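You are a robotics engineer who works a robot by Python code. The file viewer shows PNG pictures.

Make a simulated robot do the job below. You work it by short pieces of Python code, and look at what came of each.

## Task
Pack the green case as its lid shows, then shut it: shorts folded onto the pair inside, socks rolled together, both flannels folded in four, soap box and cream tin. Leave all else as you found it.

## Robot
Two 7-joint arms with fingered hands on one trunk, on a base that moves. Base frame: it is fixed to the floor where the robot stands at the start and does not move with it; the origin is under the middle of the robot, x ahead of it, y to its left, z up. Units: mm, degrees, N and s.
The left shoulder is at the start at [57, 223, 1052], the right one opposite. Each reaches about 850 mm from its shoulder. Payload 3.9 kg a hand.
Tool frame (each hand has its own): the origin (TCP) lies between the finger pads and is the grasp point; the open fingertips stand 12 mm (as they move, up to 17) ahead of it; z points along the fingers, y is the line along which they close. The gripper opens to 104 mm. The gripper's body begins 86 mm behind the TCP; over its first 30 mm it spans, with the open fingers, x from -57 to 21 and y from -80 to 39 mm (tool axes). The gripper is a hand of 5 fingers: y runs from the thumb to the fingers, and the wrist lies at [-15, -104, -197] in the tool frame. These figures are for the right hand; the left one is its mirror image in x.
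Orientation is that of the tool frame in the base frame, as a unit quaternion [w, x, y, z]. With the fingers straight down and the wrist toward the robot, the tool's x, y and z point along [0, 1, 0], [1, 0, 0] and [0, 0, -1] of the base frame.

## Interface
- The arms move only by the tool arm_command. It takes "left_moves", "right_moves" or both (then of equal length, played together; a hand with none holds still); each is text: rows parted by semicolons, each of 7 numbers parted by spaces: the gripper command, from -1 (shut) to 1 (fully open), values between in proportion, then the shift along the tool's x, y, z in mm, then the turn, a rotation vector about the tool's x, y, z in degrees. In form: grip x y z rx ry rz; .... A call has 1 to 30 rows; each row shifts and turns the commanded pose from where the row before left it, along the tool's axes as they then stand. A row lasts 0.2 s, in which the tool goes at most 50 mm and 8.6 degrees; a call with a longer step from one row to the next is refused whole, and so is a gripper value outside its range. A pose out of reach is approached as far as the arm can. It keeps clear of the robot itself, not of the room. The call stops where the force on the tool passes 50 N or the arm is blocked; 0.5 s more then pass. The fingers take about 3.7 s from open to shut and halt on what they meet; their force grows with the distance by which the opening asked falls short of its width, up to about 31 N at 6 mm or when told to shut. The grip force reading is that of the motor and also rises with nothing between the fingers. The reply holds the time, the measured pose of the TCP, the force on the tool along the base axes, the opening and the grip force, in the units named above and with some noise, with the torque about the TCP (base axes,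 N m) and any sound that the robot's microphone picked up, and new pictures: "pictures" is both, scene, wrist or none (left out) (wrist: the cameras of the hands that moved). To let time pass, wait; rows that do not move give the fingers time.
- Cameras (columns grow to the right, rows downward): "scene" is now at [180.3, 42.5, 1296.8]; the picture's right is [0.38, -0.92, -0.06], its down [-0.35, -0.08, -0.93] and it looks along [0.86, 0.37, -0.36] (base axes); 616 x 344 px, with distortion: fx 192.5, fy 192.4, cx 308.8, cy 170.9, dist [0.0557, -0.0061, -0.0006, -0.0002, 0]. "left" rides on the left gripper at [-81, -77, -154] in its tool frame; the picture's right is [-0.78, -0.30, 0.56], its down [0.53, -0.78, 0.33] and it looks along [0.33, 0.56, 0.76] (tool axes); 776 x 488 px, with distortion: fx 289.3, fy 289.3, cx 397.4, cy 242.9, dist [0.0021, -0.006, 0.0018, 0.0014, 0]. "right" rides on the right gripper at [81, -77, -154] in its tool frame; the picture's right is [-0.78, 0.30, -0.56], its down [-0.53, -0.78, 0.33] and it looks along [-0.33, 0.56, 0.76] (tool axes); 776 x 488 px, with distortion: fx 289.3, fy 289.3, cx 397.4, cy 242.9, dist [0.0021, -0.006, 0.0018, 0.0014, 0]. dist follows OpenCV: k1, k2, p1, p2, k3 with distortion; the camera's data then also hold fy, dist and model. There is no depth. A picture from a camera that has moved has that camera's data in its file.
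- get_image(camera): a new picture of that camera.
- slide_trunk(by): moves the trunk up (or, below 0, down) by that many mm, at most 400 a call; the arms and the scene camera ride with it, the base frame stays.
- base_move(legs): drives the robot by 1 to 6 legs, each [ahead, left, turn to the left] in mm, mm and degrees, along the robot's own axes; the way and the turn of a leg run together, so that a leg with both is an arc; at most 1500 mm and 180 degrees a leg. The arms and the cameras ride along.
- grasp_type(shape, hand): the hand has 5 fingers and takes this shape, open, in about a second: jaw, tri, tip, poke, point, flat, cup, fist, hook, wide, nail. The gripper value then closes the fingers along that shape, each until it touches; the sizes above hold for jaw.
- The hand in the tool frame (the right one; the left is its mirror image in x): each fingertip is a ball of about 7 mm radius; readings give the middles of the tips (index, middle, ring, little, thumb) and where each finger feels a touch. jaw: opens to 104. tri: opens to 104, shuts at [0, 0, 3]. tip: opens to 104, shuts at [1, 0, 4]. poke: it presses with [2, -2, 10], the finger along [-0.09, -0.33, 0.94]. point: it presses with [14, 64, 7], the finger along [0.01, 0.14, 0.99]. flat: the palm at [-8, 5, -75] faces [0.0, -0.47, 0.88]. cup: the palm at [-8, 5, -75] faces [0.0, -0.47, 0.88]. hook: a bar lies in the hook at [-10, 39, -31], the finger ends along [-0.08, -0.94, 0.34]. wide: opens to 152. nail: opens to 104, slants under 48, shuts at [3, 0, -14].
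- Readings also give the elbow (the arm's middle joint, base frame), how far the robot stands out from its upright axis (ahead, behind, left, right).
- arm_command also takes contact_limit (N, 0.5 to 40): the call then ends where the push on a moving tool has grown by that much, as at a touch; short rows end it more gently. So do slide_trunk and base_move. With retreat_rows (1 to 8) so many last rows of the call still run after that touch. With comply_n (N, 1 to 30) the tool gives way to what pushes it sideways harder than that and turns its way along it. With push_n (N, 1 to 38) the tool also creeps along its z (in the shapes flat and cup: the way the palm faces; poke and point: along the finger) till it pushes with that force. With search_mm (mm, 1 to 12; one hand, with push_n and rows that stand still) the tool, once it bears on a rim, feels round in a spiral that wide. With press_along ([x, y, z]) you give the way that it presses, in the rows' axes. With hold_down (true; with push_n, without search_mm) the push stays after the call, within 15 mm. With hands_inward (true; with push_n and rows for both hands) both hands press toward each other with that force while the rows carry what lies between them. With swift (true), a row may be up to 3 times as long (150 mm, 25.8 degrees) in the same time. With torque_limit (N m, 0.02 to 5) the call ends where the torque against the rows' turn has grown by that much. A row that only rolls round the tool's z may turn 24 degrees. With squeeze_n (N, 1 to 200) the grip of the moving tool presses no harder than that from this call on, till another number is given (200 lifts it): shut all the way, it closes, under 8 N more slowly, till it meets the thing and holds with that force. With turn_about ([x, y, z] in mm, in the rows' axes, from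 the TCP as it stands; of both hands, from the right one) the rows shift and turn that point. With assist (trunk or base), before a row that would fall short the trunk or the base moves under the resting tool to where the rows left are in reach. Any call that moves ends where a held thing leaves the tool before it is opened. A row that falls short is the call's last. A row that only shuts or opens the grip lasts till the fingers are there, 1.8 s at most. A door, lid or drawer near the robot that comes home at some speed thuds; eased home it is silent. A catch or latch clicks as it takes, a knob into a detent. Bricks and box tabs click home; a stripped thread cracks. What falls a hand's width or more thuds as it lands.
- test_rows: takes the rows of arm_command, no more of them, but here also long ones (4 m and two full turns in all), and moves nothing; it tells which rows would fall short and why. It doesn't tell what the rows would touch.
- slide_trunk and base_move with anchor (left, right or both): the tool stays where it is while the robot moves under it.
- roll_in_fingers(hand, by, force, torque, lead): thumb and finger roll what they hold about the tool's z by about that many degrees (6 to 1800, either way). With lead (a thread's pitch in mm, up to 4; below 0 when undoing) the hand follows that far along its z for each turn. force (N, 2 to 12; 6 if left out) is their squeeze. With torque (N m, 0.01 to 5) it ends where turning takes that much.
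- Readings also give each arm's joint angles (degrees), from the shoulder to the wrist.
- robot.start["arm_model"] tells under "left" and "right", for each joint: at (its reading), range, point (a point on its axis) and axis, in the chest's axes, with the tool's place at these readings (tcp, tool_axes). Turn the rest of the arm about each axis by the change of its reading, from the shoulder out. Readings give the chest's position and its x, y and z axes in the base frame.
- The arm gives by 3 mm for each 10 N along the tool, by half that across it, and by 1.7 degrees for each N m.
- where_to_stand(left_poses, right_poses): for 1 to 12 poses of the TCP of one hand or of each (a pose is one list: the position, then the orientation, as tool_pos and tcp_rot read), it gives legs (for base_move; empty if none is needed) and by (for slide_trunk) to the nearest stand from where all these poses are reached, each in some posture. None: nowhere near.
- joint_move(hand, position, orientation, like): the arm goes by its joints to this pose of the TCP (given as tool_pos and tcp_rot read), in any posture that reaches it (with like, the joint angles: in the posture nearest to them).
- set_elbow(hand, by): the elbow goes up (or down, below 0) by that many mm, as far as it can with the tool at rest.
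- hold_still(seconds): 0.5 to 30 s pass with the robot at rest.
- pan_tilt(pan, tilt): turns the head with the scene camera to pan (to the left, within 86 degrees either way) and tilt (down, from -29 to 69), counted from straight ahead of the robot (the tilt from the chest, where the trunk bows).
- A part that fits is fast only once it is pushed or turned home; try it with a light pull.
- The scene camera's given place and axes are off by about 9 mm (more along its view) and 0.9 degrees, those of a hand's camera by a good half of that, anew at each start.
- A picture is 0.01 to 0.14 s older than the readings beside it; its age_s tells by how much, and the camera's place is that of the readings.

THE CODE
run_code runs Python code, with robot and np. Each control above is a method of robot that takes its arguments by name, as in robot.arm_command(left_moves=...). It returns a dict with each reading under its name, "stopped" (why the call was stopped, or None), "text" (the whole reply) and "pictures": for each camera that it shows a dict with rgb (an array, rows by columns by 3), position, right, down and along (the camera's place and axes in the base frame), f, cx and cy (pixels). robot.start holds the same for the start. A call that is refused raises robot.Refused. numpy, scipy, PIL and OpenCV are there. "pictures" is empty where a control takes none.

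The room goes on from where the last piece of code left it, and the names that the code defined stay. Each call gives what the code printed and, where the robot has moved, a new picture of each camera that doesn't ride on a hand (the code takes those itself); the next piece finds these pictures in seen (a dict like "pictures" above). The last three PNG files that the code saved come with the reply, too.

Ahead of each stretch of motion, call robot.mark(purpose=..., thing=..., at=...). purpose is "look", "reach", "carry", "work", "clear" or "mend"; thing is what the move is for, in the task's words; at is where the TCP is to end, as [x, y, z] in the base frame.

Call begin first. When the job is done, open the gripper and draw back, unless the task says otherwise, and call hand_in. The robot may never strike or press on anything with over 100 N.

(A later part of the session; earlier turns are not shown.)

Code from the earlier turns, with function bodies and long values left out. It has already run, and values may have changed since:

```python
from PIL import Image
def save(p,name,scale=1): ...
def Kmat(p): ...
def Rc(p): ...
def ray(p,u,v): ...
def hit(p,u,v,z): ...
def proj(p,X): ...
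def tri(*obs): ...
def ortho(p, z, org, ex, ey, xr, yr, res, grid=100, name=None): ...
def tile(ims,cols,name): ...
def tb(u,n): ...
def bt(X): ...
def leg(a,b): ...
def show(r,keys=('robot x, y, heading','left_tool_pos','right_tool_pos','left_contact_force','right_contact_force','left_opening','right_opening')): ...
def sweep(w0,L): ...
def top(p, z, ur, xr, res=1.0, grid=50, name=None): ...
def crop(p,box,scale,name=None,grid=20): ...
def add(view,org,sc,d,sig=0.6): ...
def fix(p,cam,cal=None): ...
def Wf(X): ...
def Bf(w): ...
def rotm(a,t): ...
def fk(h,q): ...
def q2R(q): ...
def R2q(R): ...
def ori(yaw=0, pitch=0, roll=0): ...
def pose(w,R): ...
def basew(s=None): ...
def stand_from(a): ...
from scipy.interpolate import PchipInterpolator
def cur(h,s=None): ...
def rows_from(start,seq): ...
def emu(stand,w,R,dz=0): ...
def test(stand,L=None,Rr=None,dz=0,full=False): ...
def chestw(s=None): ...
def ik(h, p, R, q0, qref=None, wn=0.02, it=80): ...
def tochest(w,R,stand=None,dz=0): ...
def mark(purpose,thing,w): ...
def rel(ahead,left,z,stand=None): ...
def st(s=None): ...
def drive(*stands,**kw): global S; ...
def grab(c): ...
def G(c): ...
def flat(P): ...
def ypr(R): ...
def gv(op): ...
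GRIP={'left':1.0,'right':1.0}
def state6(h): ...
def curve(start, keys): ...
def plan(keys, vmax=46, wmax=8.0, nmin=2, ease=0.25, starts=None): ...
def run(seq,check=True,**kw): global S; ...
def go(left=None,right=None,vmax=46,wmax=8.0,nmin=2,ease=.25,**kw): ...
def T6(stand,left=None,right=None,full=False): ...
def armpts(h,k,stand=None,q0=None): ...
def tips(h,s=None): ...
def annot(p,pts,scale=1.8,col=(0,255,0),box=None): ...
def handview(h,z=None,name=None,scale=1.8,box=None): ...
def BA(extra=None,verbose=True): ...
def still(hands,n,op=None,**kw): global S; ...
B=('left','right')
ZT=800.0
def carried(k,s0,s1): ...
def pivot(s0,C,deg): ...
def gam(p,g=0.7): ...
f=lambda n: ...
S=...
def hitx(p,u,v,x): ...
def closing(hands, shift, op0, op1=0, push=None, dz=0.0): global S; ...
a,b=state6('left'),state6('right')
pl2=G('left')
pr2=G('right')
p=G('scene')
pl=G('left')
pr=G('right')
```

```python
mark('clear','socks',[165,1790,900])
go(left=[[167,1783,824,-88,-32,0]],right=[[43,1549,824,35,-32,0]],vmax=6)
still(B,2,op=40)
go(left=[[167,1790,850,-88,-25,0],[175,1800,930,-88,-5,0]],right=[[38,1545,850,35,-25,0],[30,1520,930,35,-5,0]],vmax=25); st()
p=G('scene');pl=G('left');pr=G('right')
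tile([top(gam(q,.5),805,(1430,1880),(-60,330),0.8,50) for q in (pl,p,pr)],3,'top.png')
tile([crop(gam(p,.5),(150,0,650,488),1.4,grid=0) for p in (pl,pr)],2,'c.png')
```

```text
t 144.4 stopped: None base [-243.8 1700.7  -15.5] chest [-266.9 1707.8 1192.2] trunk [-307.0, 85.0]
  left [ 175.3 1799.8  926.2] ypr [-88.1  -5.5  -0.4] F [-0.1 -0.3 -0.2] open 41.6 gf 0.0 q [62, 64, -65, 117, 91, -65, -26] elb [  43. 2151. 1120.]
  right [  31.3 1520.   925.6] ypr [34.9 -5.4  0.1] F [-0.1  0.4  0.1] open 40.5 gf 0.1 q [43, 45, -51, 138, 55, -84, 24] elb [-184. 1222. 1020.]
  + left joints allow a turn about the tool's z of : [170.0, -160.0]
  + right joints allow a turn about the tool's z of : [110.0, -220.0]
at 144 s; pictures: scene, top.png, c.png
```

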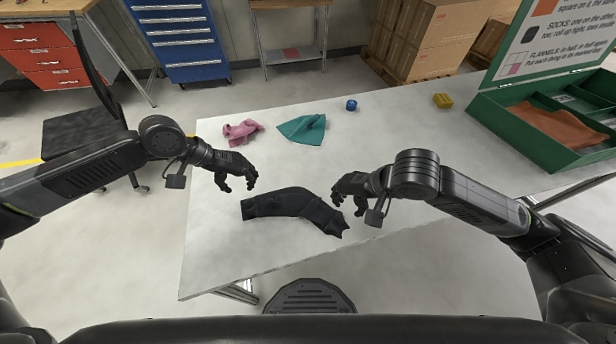

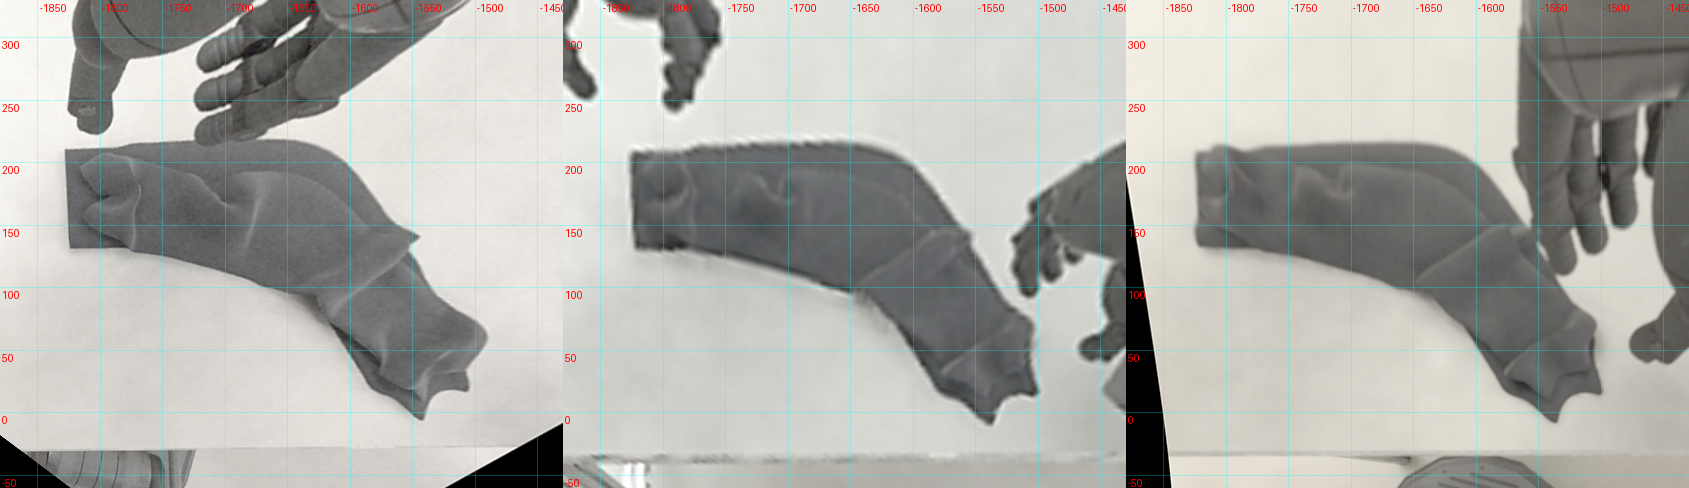

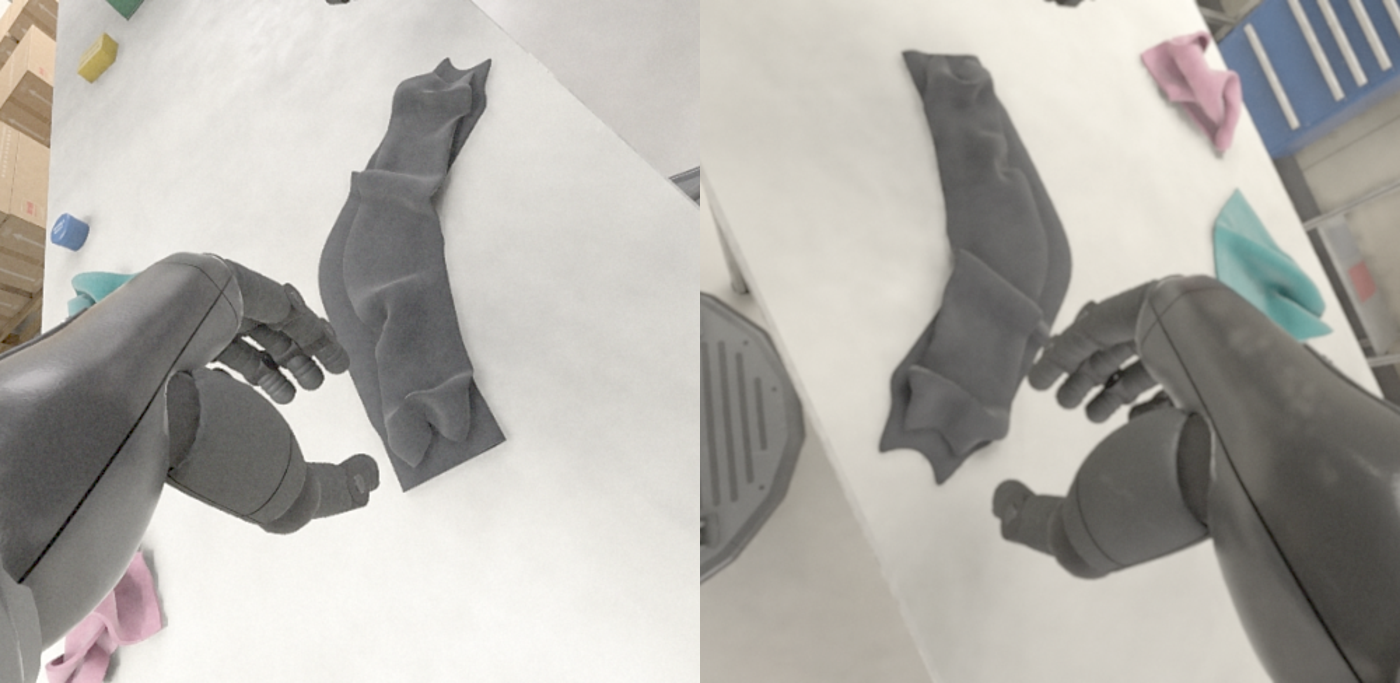

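```python
mark('reach','socks',[38,1549,816])
go(left=[[190,1850,960,-75,0,0],[200,1880,980,-65,0,0]],right=[[37,1545,860,37,0,0,36],[38,1549,820,37,0,0,36]],vmax=30); st()
still(['right'],6,push_n=6)
closing(['right'],14,36,push=6); st()
pr=G('right')
mark('work','socks',[15,1532,865])
go(right=[[38,1549,845,37,0,0],[18,1534,868,37,0,0]],vmax=12); st()
p=G('scene');pl=G('left');pr2=G('right')
tile([top(gam(q,.5),805,(1430,1880),(-60,330),0.8,50) for q in (pl,p,pr2)],3,'top.png')
tile([crop(gam(pr,.5),(150,0,650,488),1.2,grid=0),crop(gam(pr2,.5),(150,0,650,488),1.2,grid=0),crop(gam(pl,.5),(380,0,680,293),2,grid=0)],3,'c.png')
```

```text
t 146.5 stopped: None base [-243.8 1700.7  -15.5] chest [-267.5 1708.4 1192.2] trunk [-307.0, 85.0]
  left [ 199.9 1879.1  979.7] ypr [-65.2   0.3   0.1] F [-0.1  0.2 -0.4] open 41.6 gf 0.0 q [60, 83, -59, 121, 96, -55, -15] elb [ -31. 2208. 1170.]
  right [  37.9 1548.3  821. ] ypr [36.8  0.  -0.2] F [-0.   0.4  0.2] open 35.6 gf 0.1 q [28, 44, -58, 130, 36, -65, 18] elb [-228. 1243.  975.]
  + left joints allow a turn about the tool's z of : [180.0, -150.0]
  + right joints allow a turn about the tool's z of : [90.0, -220.0]
t 150.5 stopped: None base [-243.8 1700.7  -15.5] chest [-267.8 1708.8 1192.2] trunk [-307.0, 85.0]
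  left [ 199.7 1879.6  979.6] ypr [-65.2   0.3   0.1] F [-0.1  0.2 -0.2] open 41.6 gf 0.0 q [60, 83, -59, 121, 96, -55, -15] elb [ -31. 2208. 1170.]
  right [  50.2 1558.1  815.6] ypr [36.9  0.3 -0.3] F [-0.7  0.   7. ] open 0.0 gf 31.0 q [29, 41, -59, 127, 35, -65, 17] elb [-218. 1253.  968.]
  + right joints allow a turn about the tool's z of : [100.0, -220.0]
t 152.8 stopped: None base [-243.8 1700.7  -15.5] chest [-267.5 1708.3 1192.2] trunk [-307.0, 85.0]
  left [ 199.6 1879.6  979.8] ypr [-65.2   0.3   0.1] F [-0.1  0.  -0.3] open 41.6 gf 0.1 q [60, 83, -59, 121, 96, -55, -15] elb [ -31. 2208. 1170.]
  right [  17.4 1533.3  865.5] ypr [37.4 -0.2  0.1] F [ 0.2 -0.3  0.2] open 0.0 gf 31.7 q [31, 49, -54, 138, 42, -70, 19] elb [-235. 1221.  999.]
  + right joints allow a turn about the tool's z of : [60.0, -230.0]
at 153 s; pictures: scene, top.png, c.png
```

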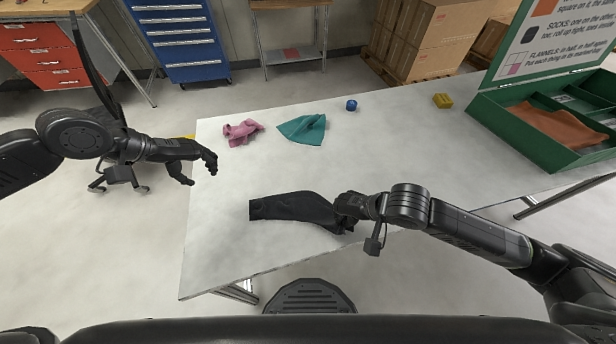

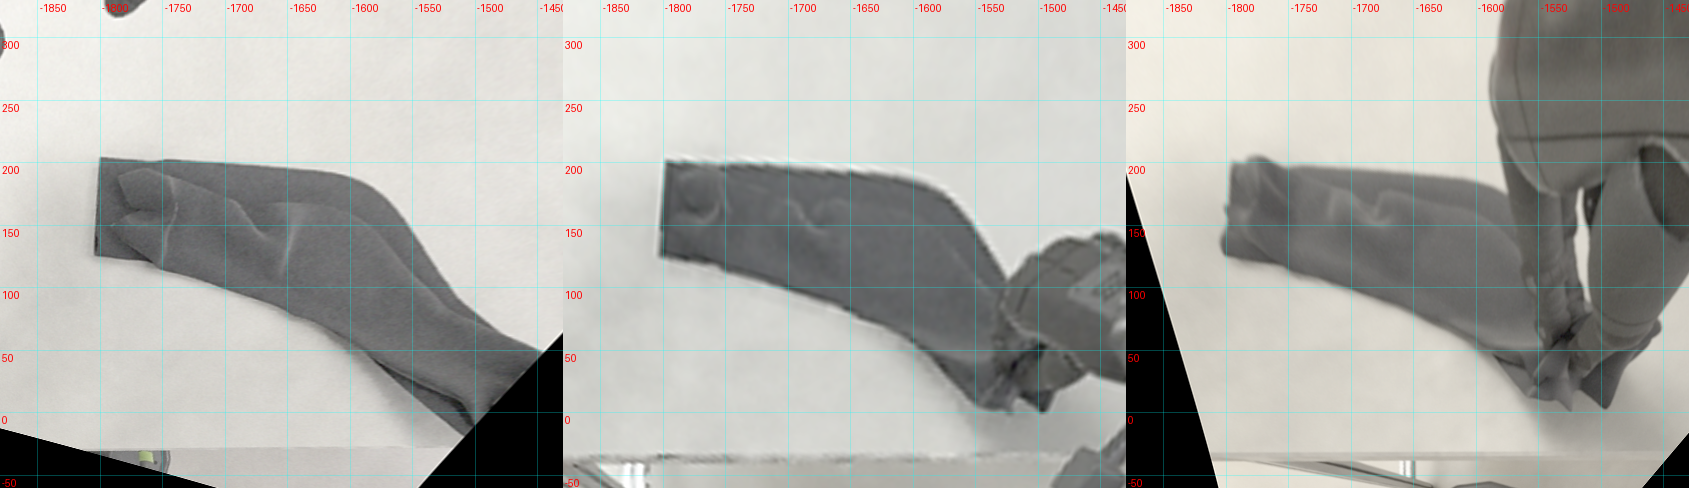

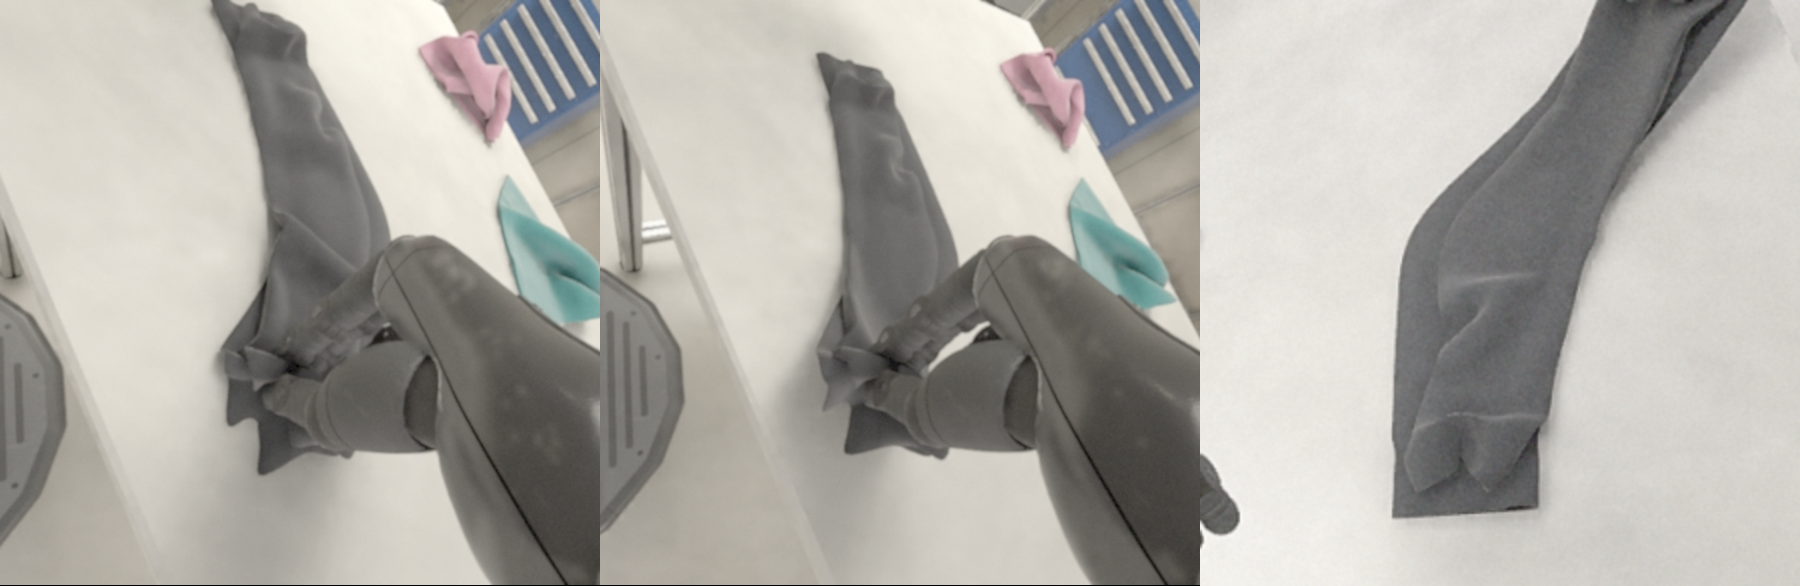

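```python
def RP(O,phi,s,z,pitch,op=None,lat=0):
    a=np.radians(phi); return [O[0]+s*np.cos(a)-lat*np.sin(a),O[1]+s*np.sin(a)+lat*np.cos(a),z,phi,pitch,0,op]
def TP(O,phi,T,F,lat=0):
    T=np.array(T,float);F=np.array(F,float); d=F-T; th=np.arctan2(d[1],d[0]); m=(F+T)/2-3.7*np.array([np.sin(th),-np.cos(th)])
    return RP(O,phi,m[0],ZT+m[1],np.degrees(th),max(0,np.linalg.norm(d)-15),lat)
def tipath(h,O,phi,keys,v=9,w=7,lat=0,ret=False,**kw):
    # keys: (Ts,Tz,Fs,Fz[,phi]) ball centres over the table, the first is the start; splined
    K=np.array([list(k)+([phi] if len(k)==4 else []) for k in keys],float)
    t=np.r_[0,np.cumsum(np.maximum(np.linalg.norm(np.diff(K[:,:2],axis=0),axis=1),np.linalg.norm(np.diff(K[:,2:4],axis=0),axis=1))+1e-3)]
    f=PchipInterpolator(t,K,axis=0); tt=np.linspace(0,t[-1],600); V=f(tt)
    P=np.array([TP(O,a[4],a[:2],a[2:4],lat) for a in V],float); D=np.abs(np.diff(P,axis=0))
    c=np.r_[0,np.cumsum(np.max([np.linalg.norm(D[:,:3],axis=1)/v,np.linalg.norm(D[:,3:6],axis=1)/w,D[:,6]/5.2],axis=0)+1e-9)]
    n=int(np.ceil(c[-1])); s=np.linspace(0,c[-1],n+1)[1:]; Q=np.array([np.interp(s,c,P[:,i]) for i in range(7)]).T
    seq={h:[(q[:3],ori(*q[3:6]),gv(q[6])) for q in Q]}
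    return seq if ret else run(seq,**kw)
def views(xr=(-50,260),ur=(1450,1830),z=810,lb=(380,0,776,330),rb=(170,120,560,470)):
    p=G('scene');pl=G('left');pr=G('right')
    tile([top(gam(p,.45),z,ur,xr,0.65,50),crop(gam(pl,.45),lb,585/(lb[2]-lb[0]),grid=0),crop(gam(pr,.45),rb,585/(rb[2]-rb[0]),grid=0)],3,'c.png'); return p,pl,pr
O=state6('right')[:2].copy(); phi=36
mark('work','socks',RP(O,phi,45,828,0)[:3])
go(right=[RP(O,phi,16,850,-25),RP(O,phi,34,838,-48),RP(O,phi,46,828,-56)],left=[[190,1875,970,-72,0,0],[175,1865,955,-82,0,0],[165,1860,945,-90,0,0]],vmax=14,wmax=7); st()
v0=views(); Image.open('c.png').save('c0.png')
```

```text
t 156.1 stopped: None base [-243.8 1700.7  -15.5] chest [-266.2 1709.1 1192. ] trunk [-307.0, 85.0]
  left [ 165.7 1859.9  945.1] ypr [-89.9  -0.1  -0.1] F [-0.1  0.   0. ] open 41.6 gf 0.1 q [57, 78, -60, 119, 105, -60, -42] elb [ -13. 2197. 1151.]
  right [  54.9 1560.2  827.3] ypr [ 36.  -55.9   0.4] F [ 1.6  1.7 -0.1] open 0.0 gf 30.6 q [63, 12, -83, 87, 70, -106, 24] elb [ -25. 1358. 1040.]
  + left joints allow a turn about the tool's z of : [160.0, -170.0]
  + right joints allow a turn about the tool's z of : [100.0, -90.0]
at 156 s; pictures: scene, c.png, c0.png
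```

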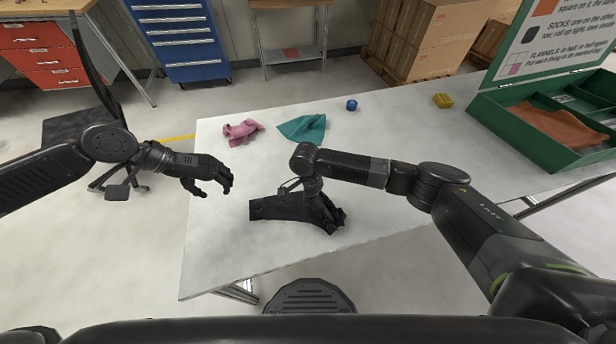

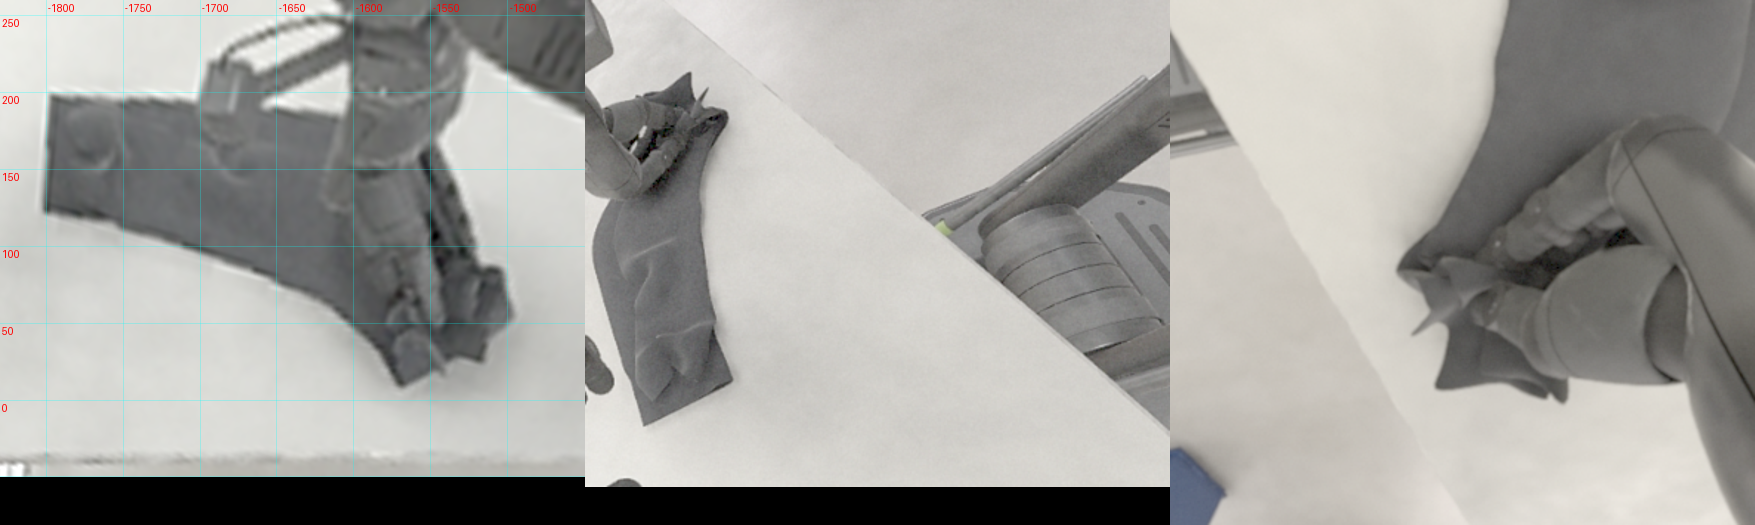

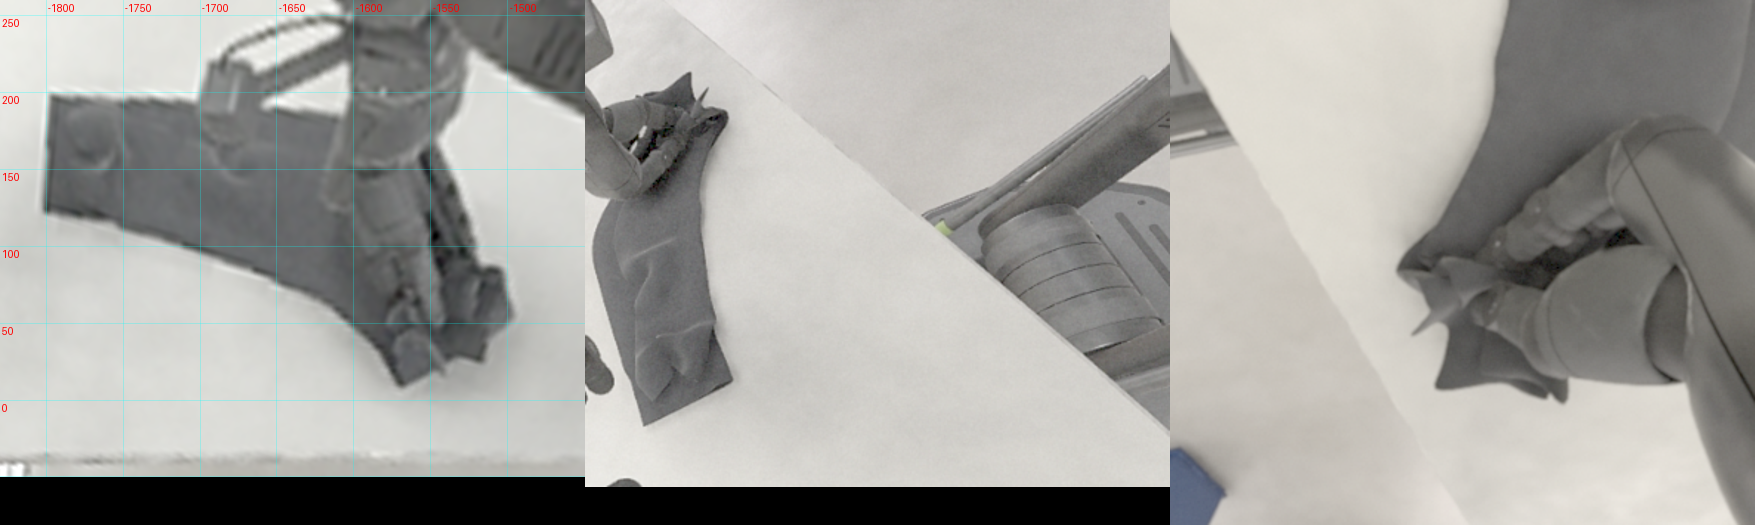

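```python
go(right=[RP(O,phi,68,827,-56)],vmax=9)
def tipsOf(h,O,phi):
    t=tips(h); a=np.radians(phi); e=np.array([np.cos(a),np.sin(a)]); F=t[:2].mean(0); T=t[4]
    return ((T[:2]-O)@e,T[2]-ZT,(F[:2]-O)@e,F[2]-ZT)
k0=tipsOf('right',O,phi); print(np.round(k0,1))
Ts,Tz,Fs,Fz=k0
tipath('right',O,phi,[k0,(Ts-10,Tz+16,Fs,Fz),(Ts+8,Tz+28,Fs+22,Fz+8),(Ts+5,Tz+50,Fs+35,Fz+35),(Ts-15,Tz+50,Fs+30,Fz+58)],v=12); st()
v=views()
```

```text
[59.9 31.5 66.4 20.2]
t 160.9 stopped: None base [-243.8 1700.7  -15.5] chest [-266.9 1708.4 1192.6] trunk [-307.0, 85.0]
  left [ 165.  1860.3  945. ] ypr [-89.9  -0.1  -0.1] F [-0.4 -0.  -0.1] open 41.6 gf 0.0 q [56, 78, -60, 119, 106, -60, -42] elb [ -13. 2198. 1151.]
  right [  74.4 1575.6  883.9] ypr [35.6 -3.5 -0.1] F [0.9 0.1 0.1] open 35.4 gf 0.0 q [65, 40, -84, 128, 47, -66, 38] elb [-112. 1230. 1077.]
  + right joints allow a turn about the tool's z of : [120.0, -210.0]
at 161 s; pictures: scene, c.png
```

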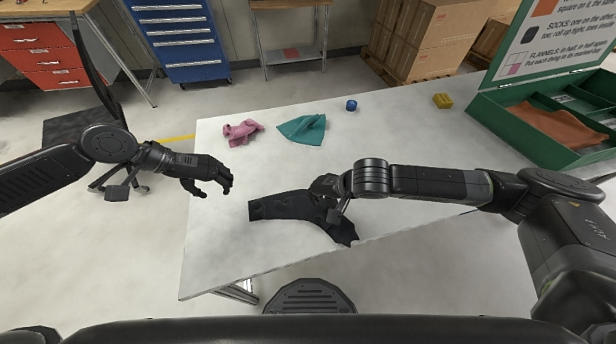

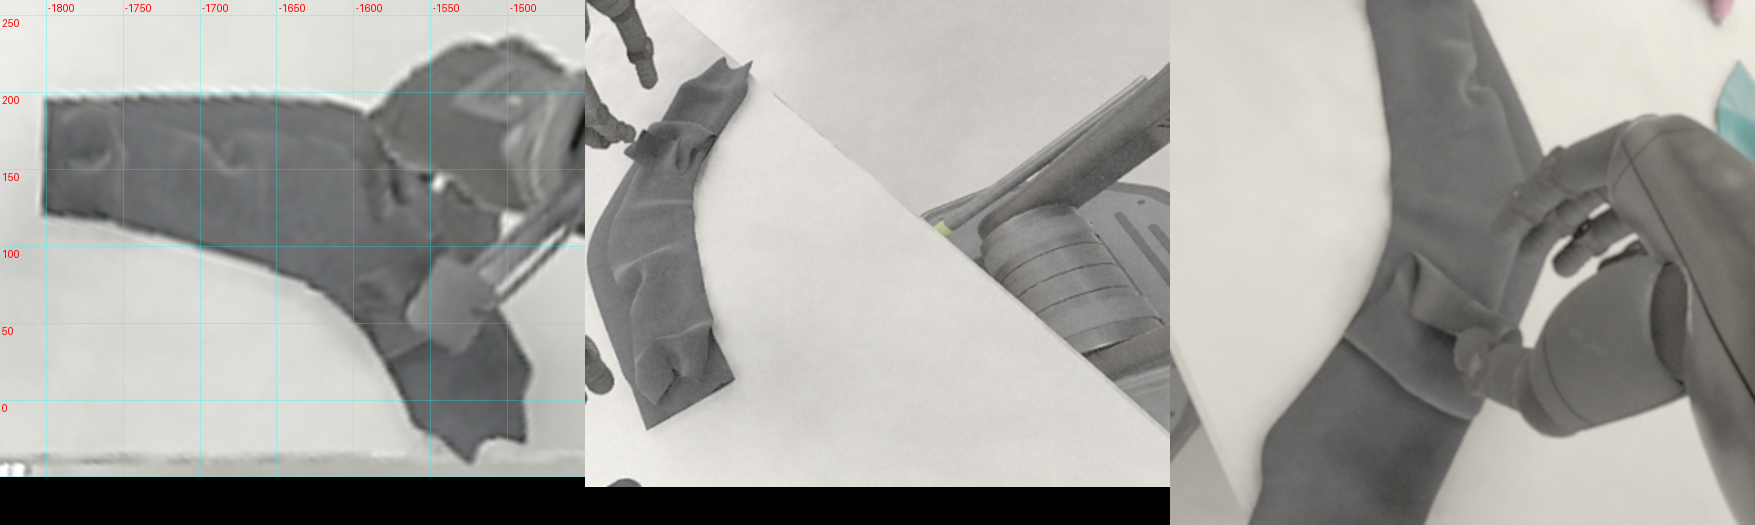

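```python
def avg(c,n=6):
    ps=[G(c) for _ in range(n)]; q=dict(ps[0]); q['rgb']=np.mean([a['rgb'].astype(float) for a in ps],0); return q
def dark(p,lo=8,hi=110):
    q=dict(p); q['rgb']=(255*np.clip((np.asarray(p['rgb'],float)-lo)/(hi-lo),0,1)**0.8).astype(np.uint8); return q
pl,pr,p=avg('left'),avg('right'),avg('scene')
print(np.percentile(pl['rgb'][150:250,400:440],[5,50,95]),np.percentile(pr['rgb'][380:440,260:300],[5,50,95]))
tile([crop(dark(pl),(390,20,520,170),4.5,grid=20),crop(dark(pr),(210,230,450,488),2.6,grid=20),top(dark(pr),808,(1470,1680),(-50,190),0.36,20)],3,'c.png')
```

```text
[31.8 45.5 63. ] [24.2 32.3 35.5]
at 161 s; pictures: c.png
```

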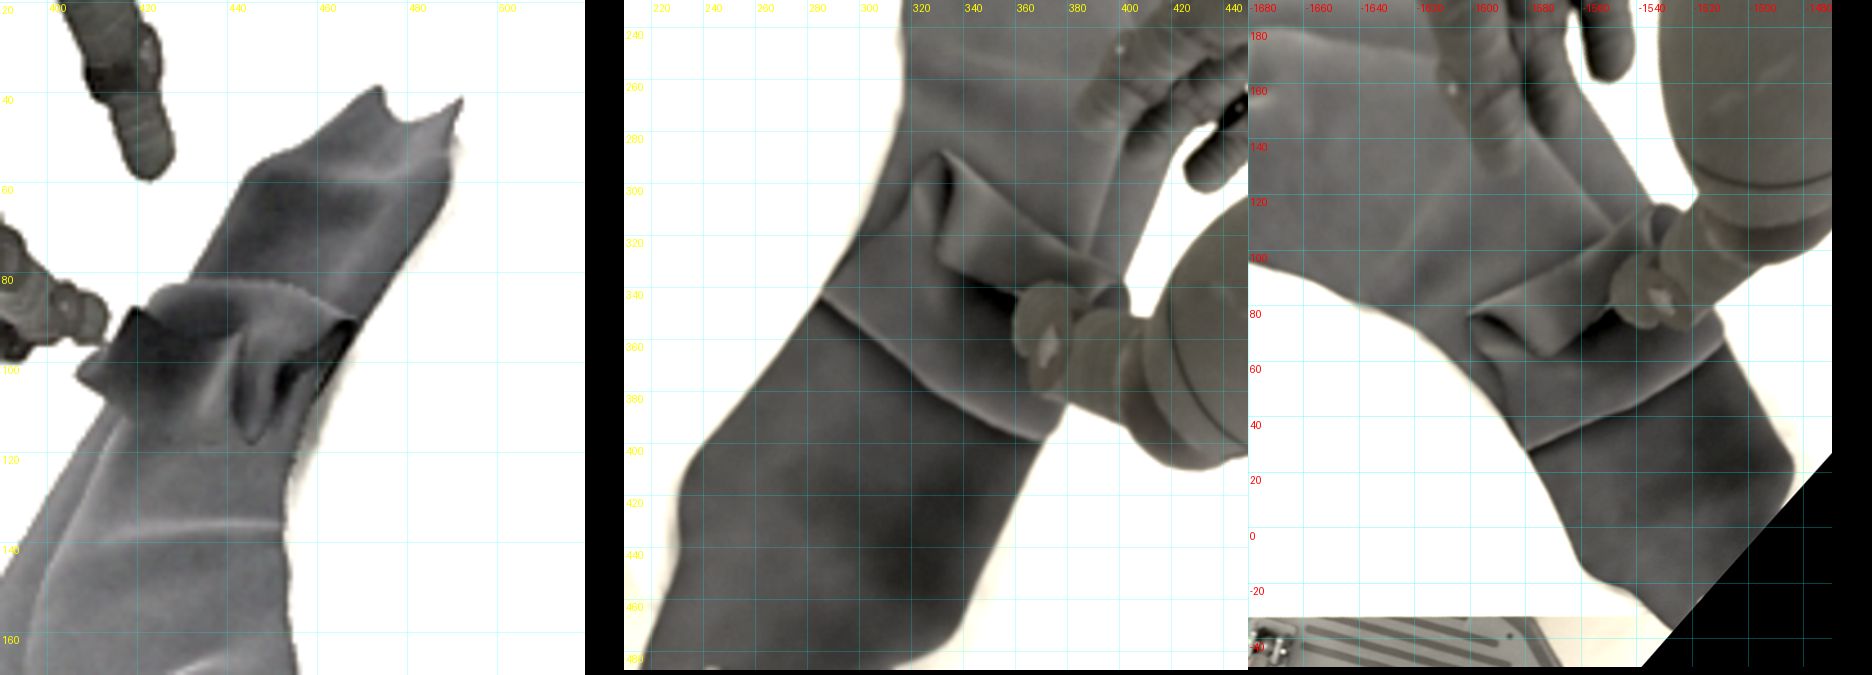

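```python
O=np.array([-25.,1514]); phi=30
mark('mend','socks',RP(O,phi,-10,822,0)[:3])
go(left=[[150,1770,880,-92,0,0],[148,1742,820,-92,0,0]],right=[TP(O,phi,(120,62),(168,48),-4)[:6]+[36],TP(O,phi,(117,34),(163,15),-4)[:6]+[36]],vmax=25)
still(['left'],5,push_n=4); st()
tipath('right',O,phi,[(117,34,163,15),(60,33,106,14),(-42,32,4,13),(-50,55,-2,40),(-25,62,25,62)],v=16,lat=-4); st()
def dviews(xr=(-50,260),ur=(1450,1830),z=808,lb=(380,0,776,330),rb=(170,120,560,470),name='c.png'):
    pl,pr,p=avg('left',3),avg('right',3),avg('scene',4)
    tile([top(dark(p,15,130),z,ur,xr,(ur[1]-ur[0])/585,50),crop(dark(pl),lb,585/(lb[2]-lb[0]),grid=0),crop(dark(pr),rb,585/(rb[2]-rb[0]),grid=0)],3,name); return p,pl,pr
v=dviews(lb=(400,60,700,330),rb=(170,30,560,420))
```

```text
t 164.5 stopped: None base [-243.8 1700.7  -15.5] chest [-266.4 1707.9 1192. ] trunk [-307.0, 85.0]
  left [ 148.8 1741.8  815.7] ypr [-91.7   0.    0.1] F [ 0.4 -0.3  3.2] open 41.0 gf 0.2 q [49, 55, -71, 112, 79, -49, -29] elb [  47. 2120. 1060.]
  right [  99.8 1580.5  827.6] ypr [ 30.  -22.8   0. ] F [0.1 0.5 0.2] open 35.6 gf 0.0 q [68, 25, -88, 106, 58, -77, 37] elb [ -53. 1289. 1068.]
  + left_mean force : [-0.17, 0.03, 1.44]
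  + right_mean force : [0.09, -0.58, 0.21]
  + left joints allow a turn about the tool's z of : [180.0, -110.0]
NOT RUN: right hand would fall short: row 14 (row 14: joint 4 at its end (1 is at the shoulder); short by 9.0 mm and 5.0 degrees; the last pose is in reach with the trunk moved by 50.0 mm; with assist the robot looks for a place from which the rows are in reach)
right fingertips at the last pose, as now bent (base frame): [[1800.0, -677.0, 861.0], [1786.0, -668.0, 861.0], [1771.0, -660.0, 866.0], [1757.0, -654.0, 878.0], [1822.0, -631.0, 862.0]]
t 164.5 stopped: None base [-243.8 1700.7  -15.5] chest [-266.4 1707.9 1192. ] trunk [-307.0, 85.0]
  left [ 148.8 1741.8  815.7] ypr [-91.7   0.    0.1] F [ 0.4 -0.3  3.2] open 41.0 gf 0.2 q [49, 55, -71, 112, 79, -49, -29] elb [  47. 2120. 1060.]
  right [  99.8 1580.5  827.6] ypr [ 30.  -22.8   0. ] F [0.1 0.5 0.2] open 35.6 gf 0.0 q [68, 25, -88, 106, 58, -77, 37] elb [ -53. 1289. 1068.]
  + left_mean force : [-0.17, 0.03, 1.44]
  + right_mean force : [0.09, -0.58, 0.21]
  + left joints allow a turn about the tool's z of : [180.0, -110.0]
at 165 s; pictures: scene, c.png
```

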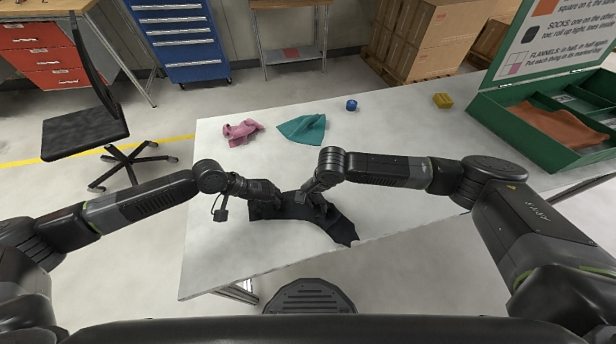

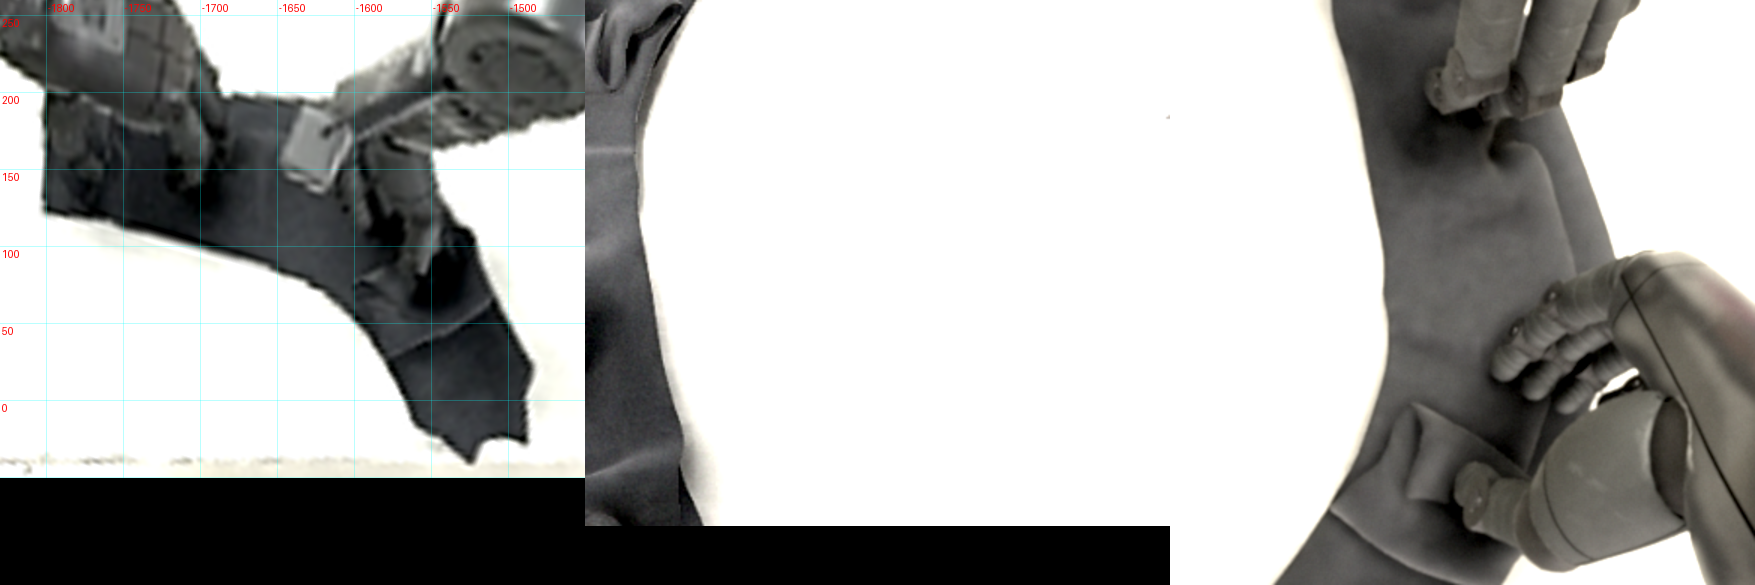

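```python
tipath('right',O,phi,[(117,34,163,15),(60,33,106,14),(-40,32,6,13),(-42,55,4,36),(-20,68,26,49)],v=16,lat=-4); st()
v=dviews(lb=(250,0,600,330),rb=(170,30,560,420))
```

```text
t 167.7 stopped: None base [-243.8 1700.7  -15.5] chest [-267.  1707.5 1192. ] trunk [-307.0, 85.0]
  left [ 148.3 1741.5  815.9] ypr [-91.7   0.    0.1] F [ 0.7 -0.5  2.9] open 37.8 gf 0.0 q [49, 55, -71, 112, 79, -49, -29] elb [  47. 2120. 1060.]
  right [ -20.1 1512.5  861.5] ypr [ 30.  -22.2  -0.1] F [0.1 0.5 0. ] open 34.3 gf 0.1 q [66, 47, -88, 135, 56, -79, 43] elb [-142. 1206. 1091.]
  + right joints allow a turn about the tool's z of : [110.0, -220.0]
at 168 s; pictures: scene, c.png
```

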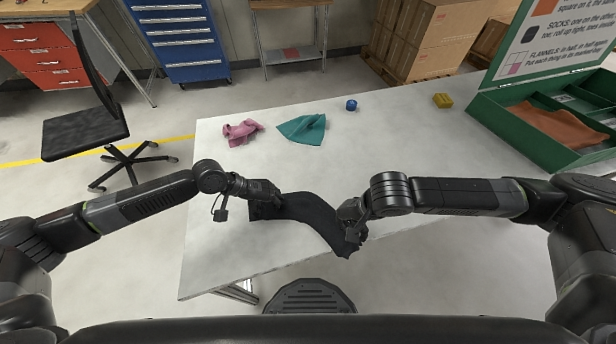

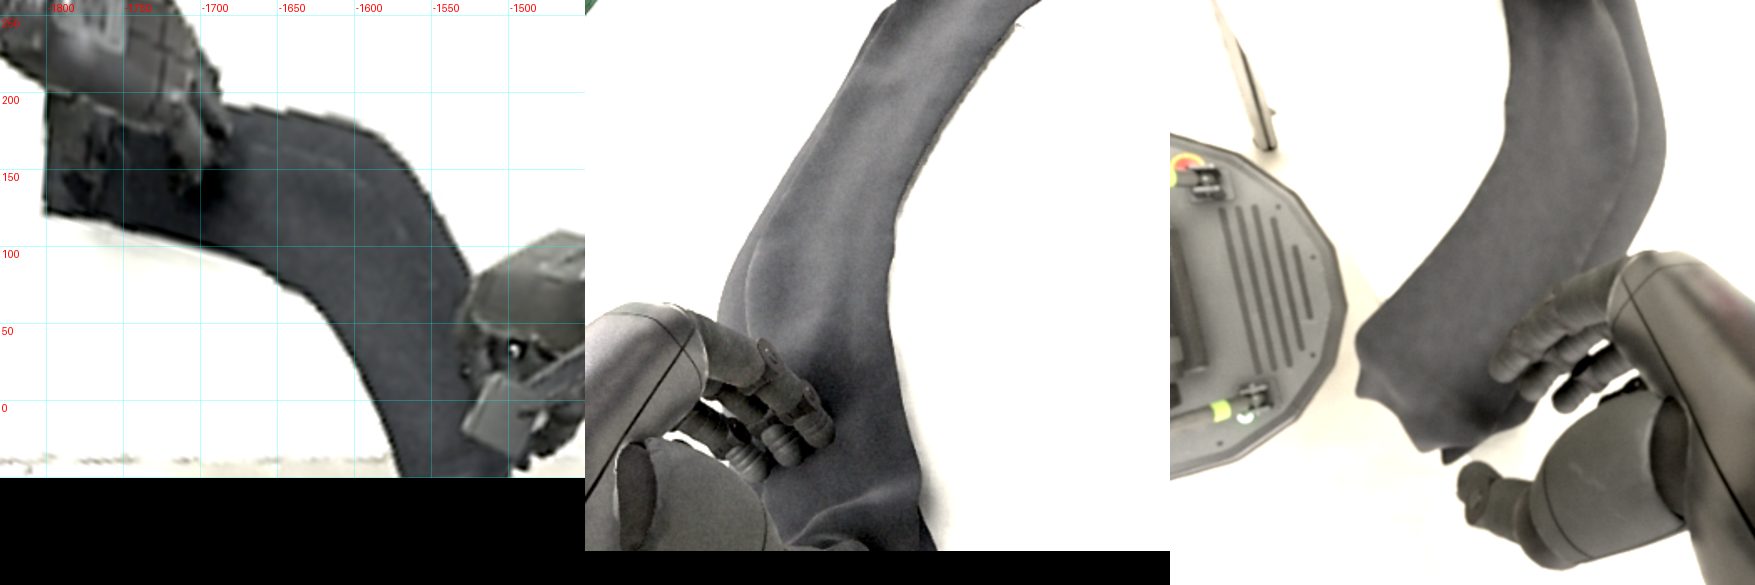

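```python
mark('work','socks',[165,1535,820])
go(right=[[20,1545,850,25,-10,0],[38,1556,818,22,0,0]],vmax=20)
still(['right'],4,push_n=3); st()
a,b=state6('left'),state6('right')
go(left=[[a[0]+135,a[1]-20,815.6,*a[3:]]],right=[[b[0]+135,b[1]-20,815.6,*b[3:]]],vmax=20); st()
a,b=state6('left'),state6('right')
go(left=[[a[0],a[1]+10,860,-92,0,0],[a[0]-30,a[1]+70,930,-92,0,0]],right=[[b[0]-5,b[1],845,22,0,0],[b[0]-50,b[1]-20,880,22,0,0,46]],vmax=25); st()
pl,pr,p=avg('left',3),avg('right',3),avg('scene',4)
tile([top(dark(q,10,120),806,(1440,1820),(0,370),0.65,50) for q in (p,pl,pr)],3,'c.png')
```

```text
t 170.7 stopped: None base [-243.8 1700.7  -15.5] chest [-267.6 1707.6 1192. ] trunk [-307.0, 85.0]
  left [ 147.6 1741.7  815.9] ypr [-91.7   0.    0.1] F [-0.2 -0.1  2.5] open 42.1 gf 0.1 q [49, 55, -71, 112, 79, -49, -29] elb [  47. 2120. 1060.]
  right [  38.  1555.7  816. ] ypr [22.   0.1  0. ] F [-0.5 -0.7  3.7] open 34.8 gf 0.1 q [52, 45, -89, 132, 21, -65, 56] elb [-165. 1221. 1035.]
  + left_mean force : [-0.29, 0.17, 3.05]
  + right_mean force : [0.0, 0.37, 1.81]
  + right joints allow a turn about the tool's z of : [60.0, -240.0]
t 173.2 stopped: None base [-243.8 1700.7  -15.5] chest [-267.1 1707.5 1192.4] trunk [-307.0, 85.0]
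  left [ 283.3 1720.9  815.3] ypr [-91.8  -0.    0. ] F [-1.7 -0.6  4.4] open 27.5 gf 0.2 q [57, 40, -67, 79, 93, -58, -51] elb [  95. 2044. 1050.]
  right [ 173.5 1535.7  816.5] ypr [22.1  0.3 -0. ] F [-0.8  0.6  3.6] open 36.2 gf 0.0 q [62, 36, -86, 106, 39, -54, 42] elb [-105. 1247. 1056.]
  + left joints allow a turn about the tool's z of : [120.0, -210.0]
  + right joints allow a turn about the tool's z of : [140.0, -190.0]
t 175.3 stopped: None base [-243.8 1700.7  -15.5] chest [-266.3 1707.6 1191.6] trunk [-307.0, 85.0]
  left [ 253.2 1791.4  928.6] ypr [-92.1  -0.    0. ] F [0.2 0.1 0.2] open 39.4 gf 0.0 q [63, 57, -62, 98, 100, -67, -44] elb [  69. 2119. 1105.]
  right [ 124.  1515.8  877.9] ypr [22.   0.1  0. ] F [0.1 0.2 0.3] open 44.8 gf 0.1 q [66, 46, -84, 122, 43, -61, 45] elb [-136. 1210. 1088.]
  + left joints allow a turn about the tool's z of : [140.0, -190.0]
  + right joints allow a turn about the tool's z of : [120.0, -210.0]
at 175 s; pictures: scene, c.png
```

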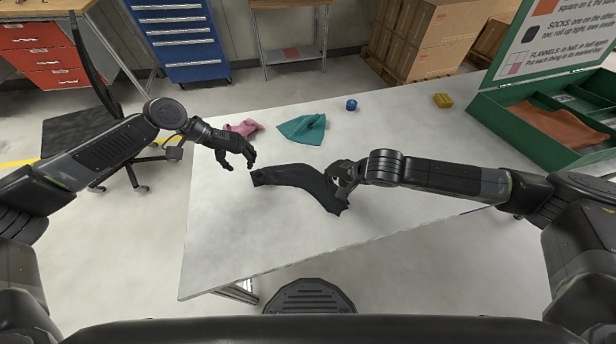

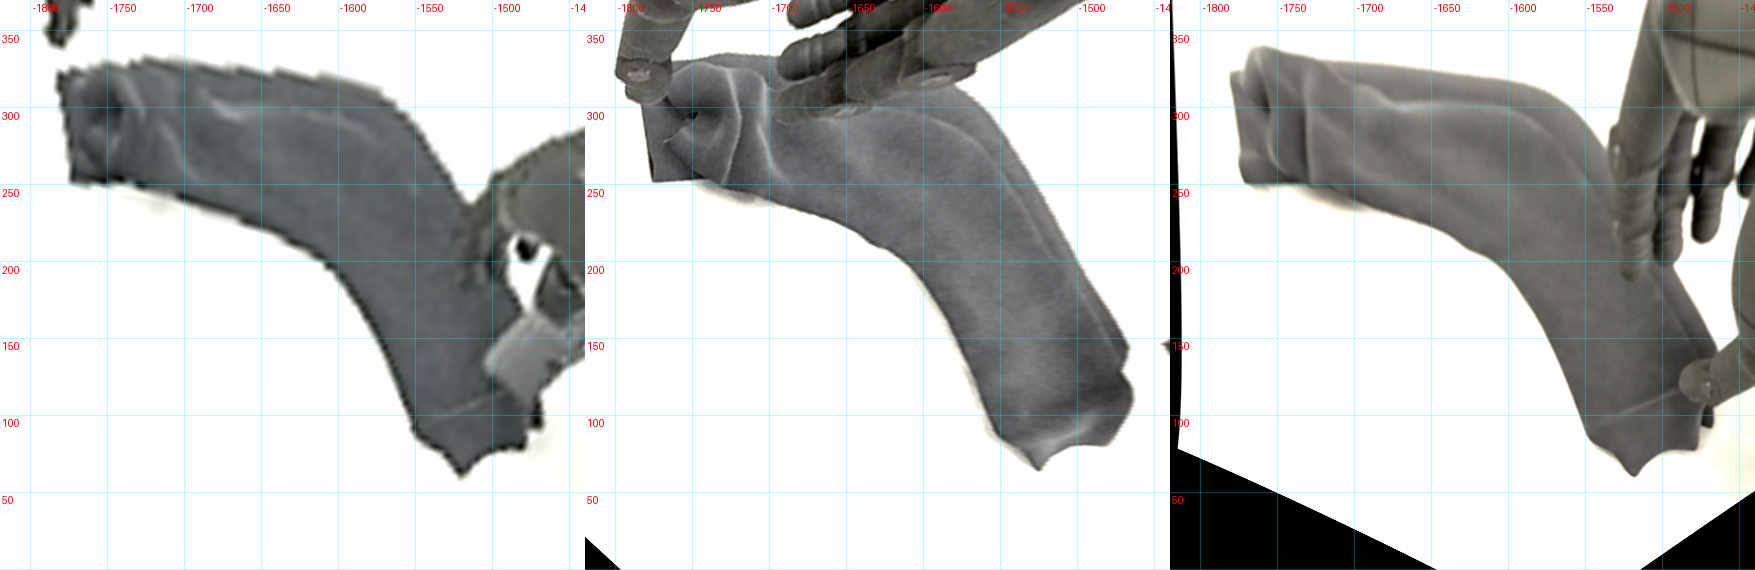

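```python
O=np.array([77.,1500]); phi=22; LAT=6
print(T6(None,None,[RP(O,phi,46,818,0,lat=LAT),RP(O,phi,62,855,30,lat=LAT),RP(O,phi,40,824,45,lat=LAT),RP(O,phi,10,824,45,lat=LAT)],True))
mark('reach','socks',RP(O,phi,46,816,0,lat=LAT)[:3])
go(right=[RP(O,phi,46,850,0,40,LAT),RP(O,phi,46,819,0,40,LAT)],vmax=22)
still(['right'],6,push_n=7)
still(['right'],2,op=0,push_n=7); st()
mark('work','socks',RP(O,phi,40,824,0,lat=LAT)[:3])
go(right=[RP(O,phi,52,845,15,lat=LAT),RP(O,phi,60,858,40,lat=LAT)],vmax=14); st()
v=dviews(xr=(0,330),ur=(1420,1820),lb=(400,0,700,300),rb=(220,170,520,470))
```

```text
every row is in reach
t 180.8 stopped: None base [-243.8 1700.7  -15.5] chest [-267.  1707.9 1191.7] trunk [-307.0, 85.0]
  left [ 252.9 1791.5  928.7] ypr [-92.1  -0.   -0.1] F [0.1 0.  0.1] open 39.4 gf 0.1 q [63, 57, -62, 97, 100, -67, -44] elb [  69. 2119. 1105.]
  right [ 117.6 1522.9  816.3] ypr [22.  -0.4 -0.2] F [-1.  -0.7  7.5] open 0.0 gf 31.5 q [58, 44, -86, 118, 34, -57, 46] elb [-142. 1222. 1055.]
  + left_mean force : [-0.15, -0.13, 0.18]
  + right_mean force : [0.22, 0.33, 6.49]
  + right joints allow a turn about the tool's z of : [120.0, -210.0]
t 183.2 stopped: None base [-243.8 1700.7  -15.5] chest [-267.  1707.7 1191.7] trunk [-306.0, 85.0]
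  left [ 252.9 1791.4  928.6] ypr [-92.1  -0.1  -0.1] F [ 0.3 -0.1  0.2] open 39.4 gf 0.1 q [63, 57, -62, 97, 100, -67, -44] elb [  69. 2119. 1105.]
  right [ 129.1 1527.8  854.4] ypr [21.4 40.1  0.3] F [-0.3  0.1  0.5] open 0.0 gf 31.5 q [21, 50, -62, 121, -32, -26, 76] elb [-272. 1228.  984.]
  + right joints allow a turn about the tool's z of : [120.0, -280.0]
at 183 s; pictures: scene, c.png
```

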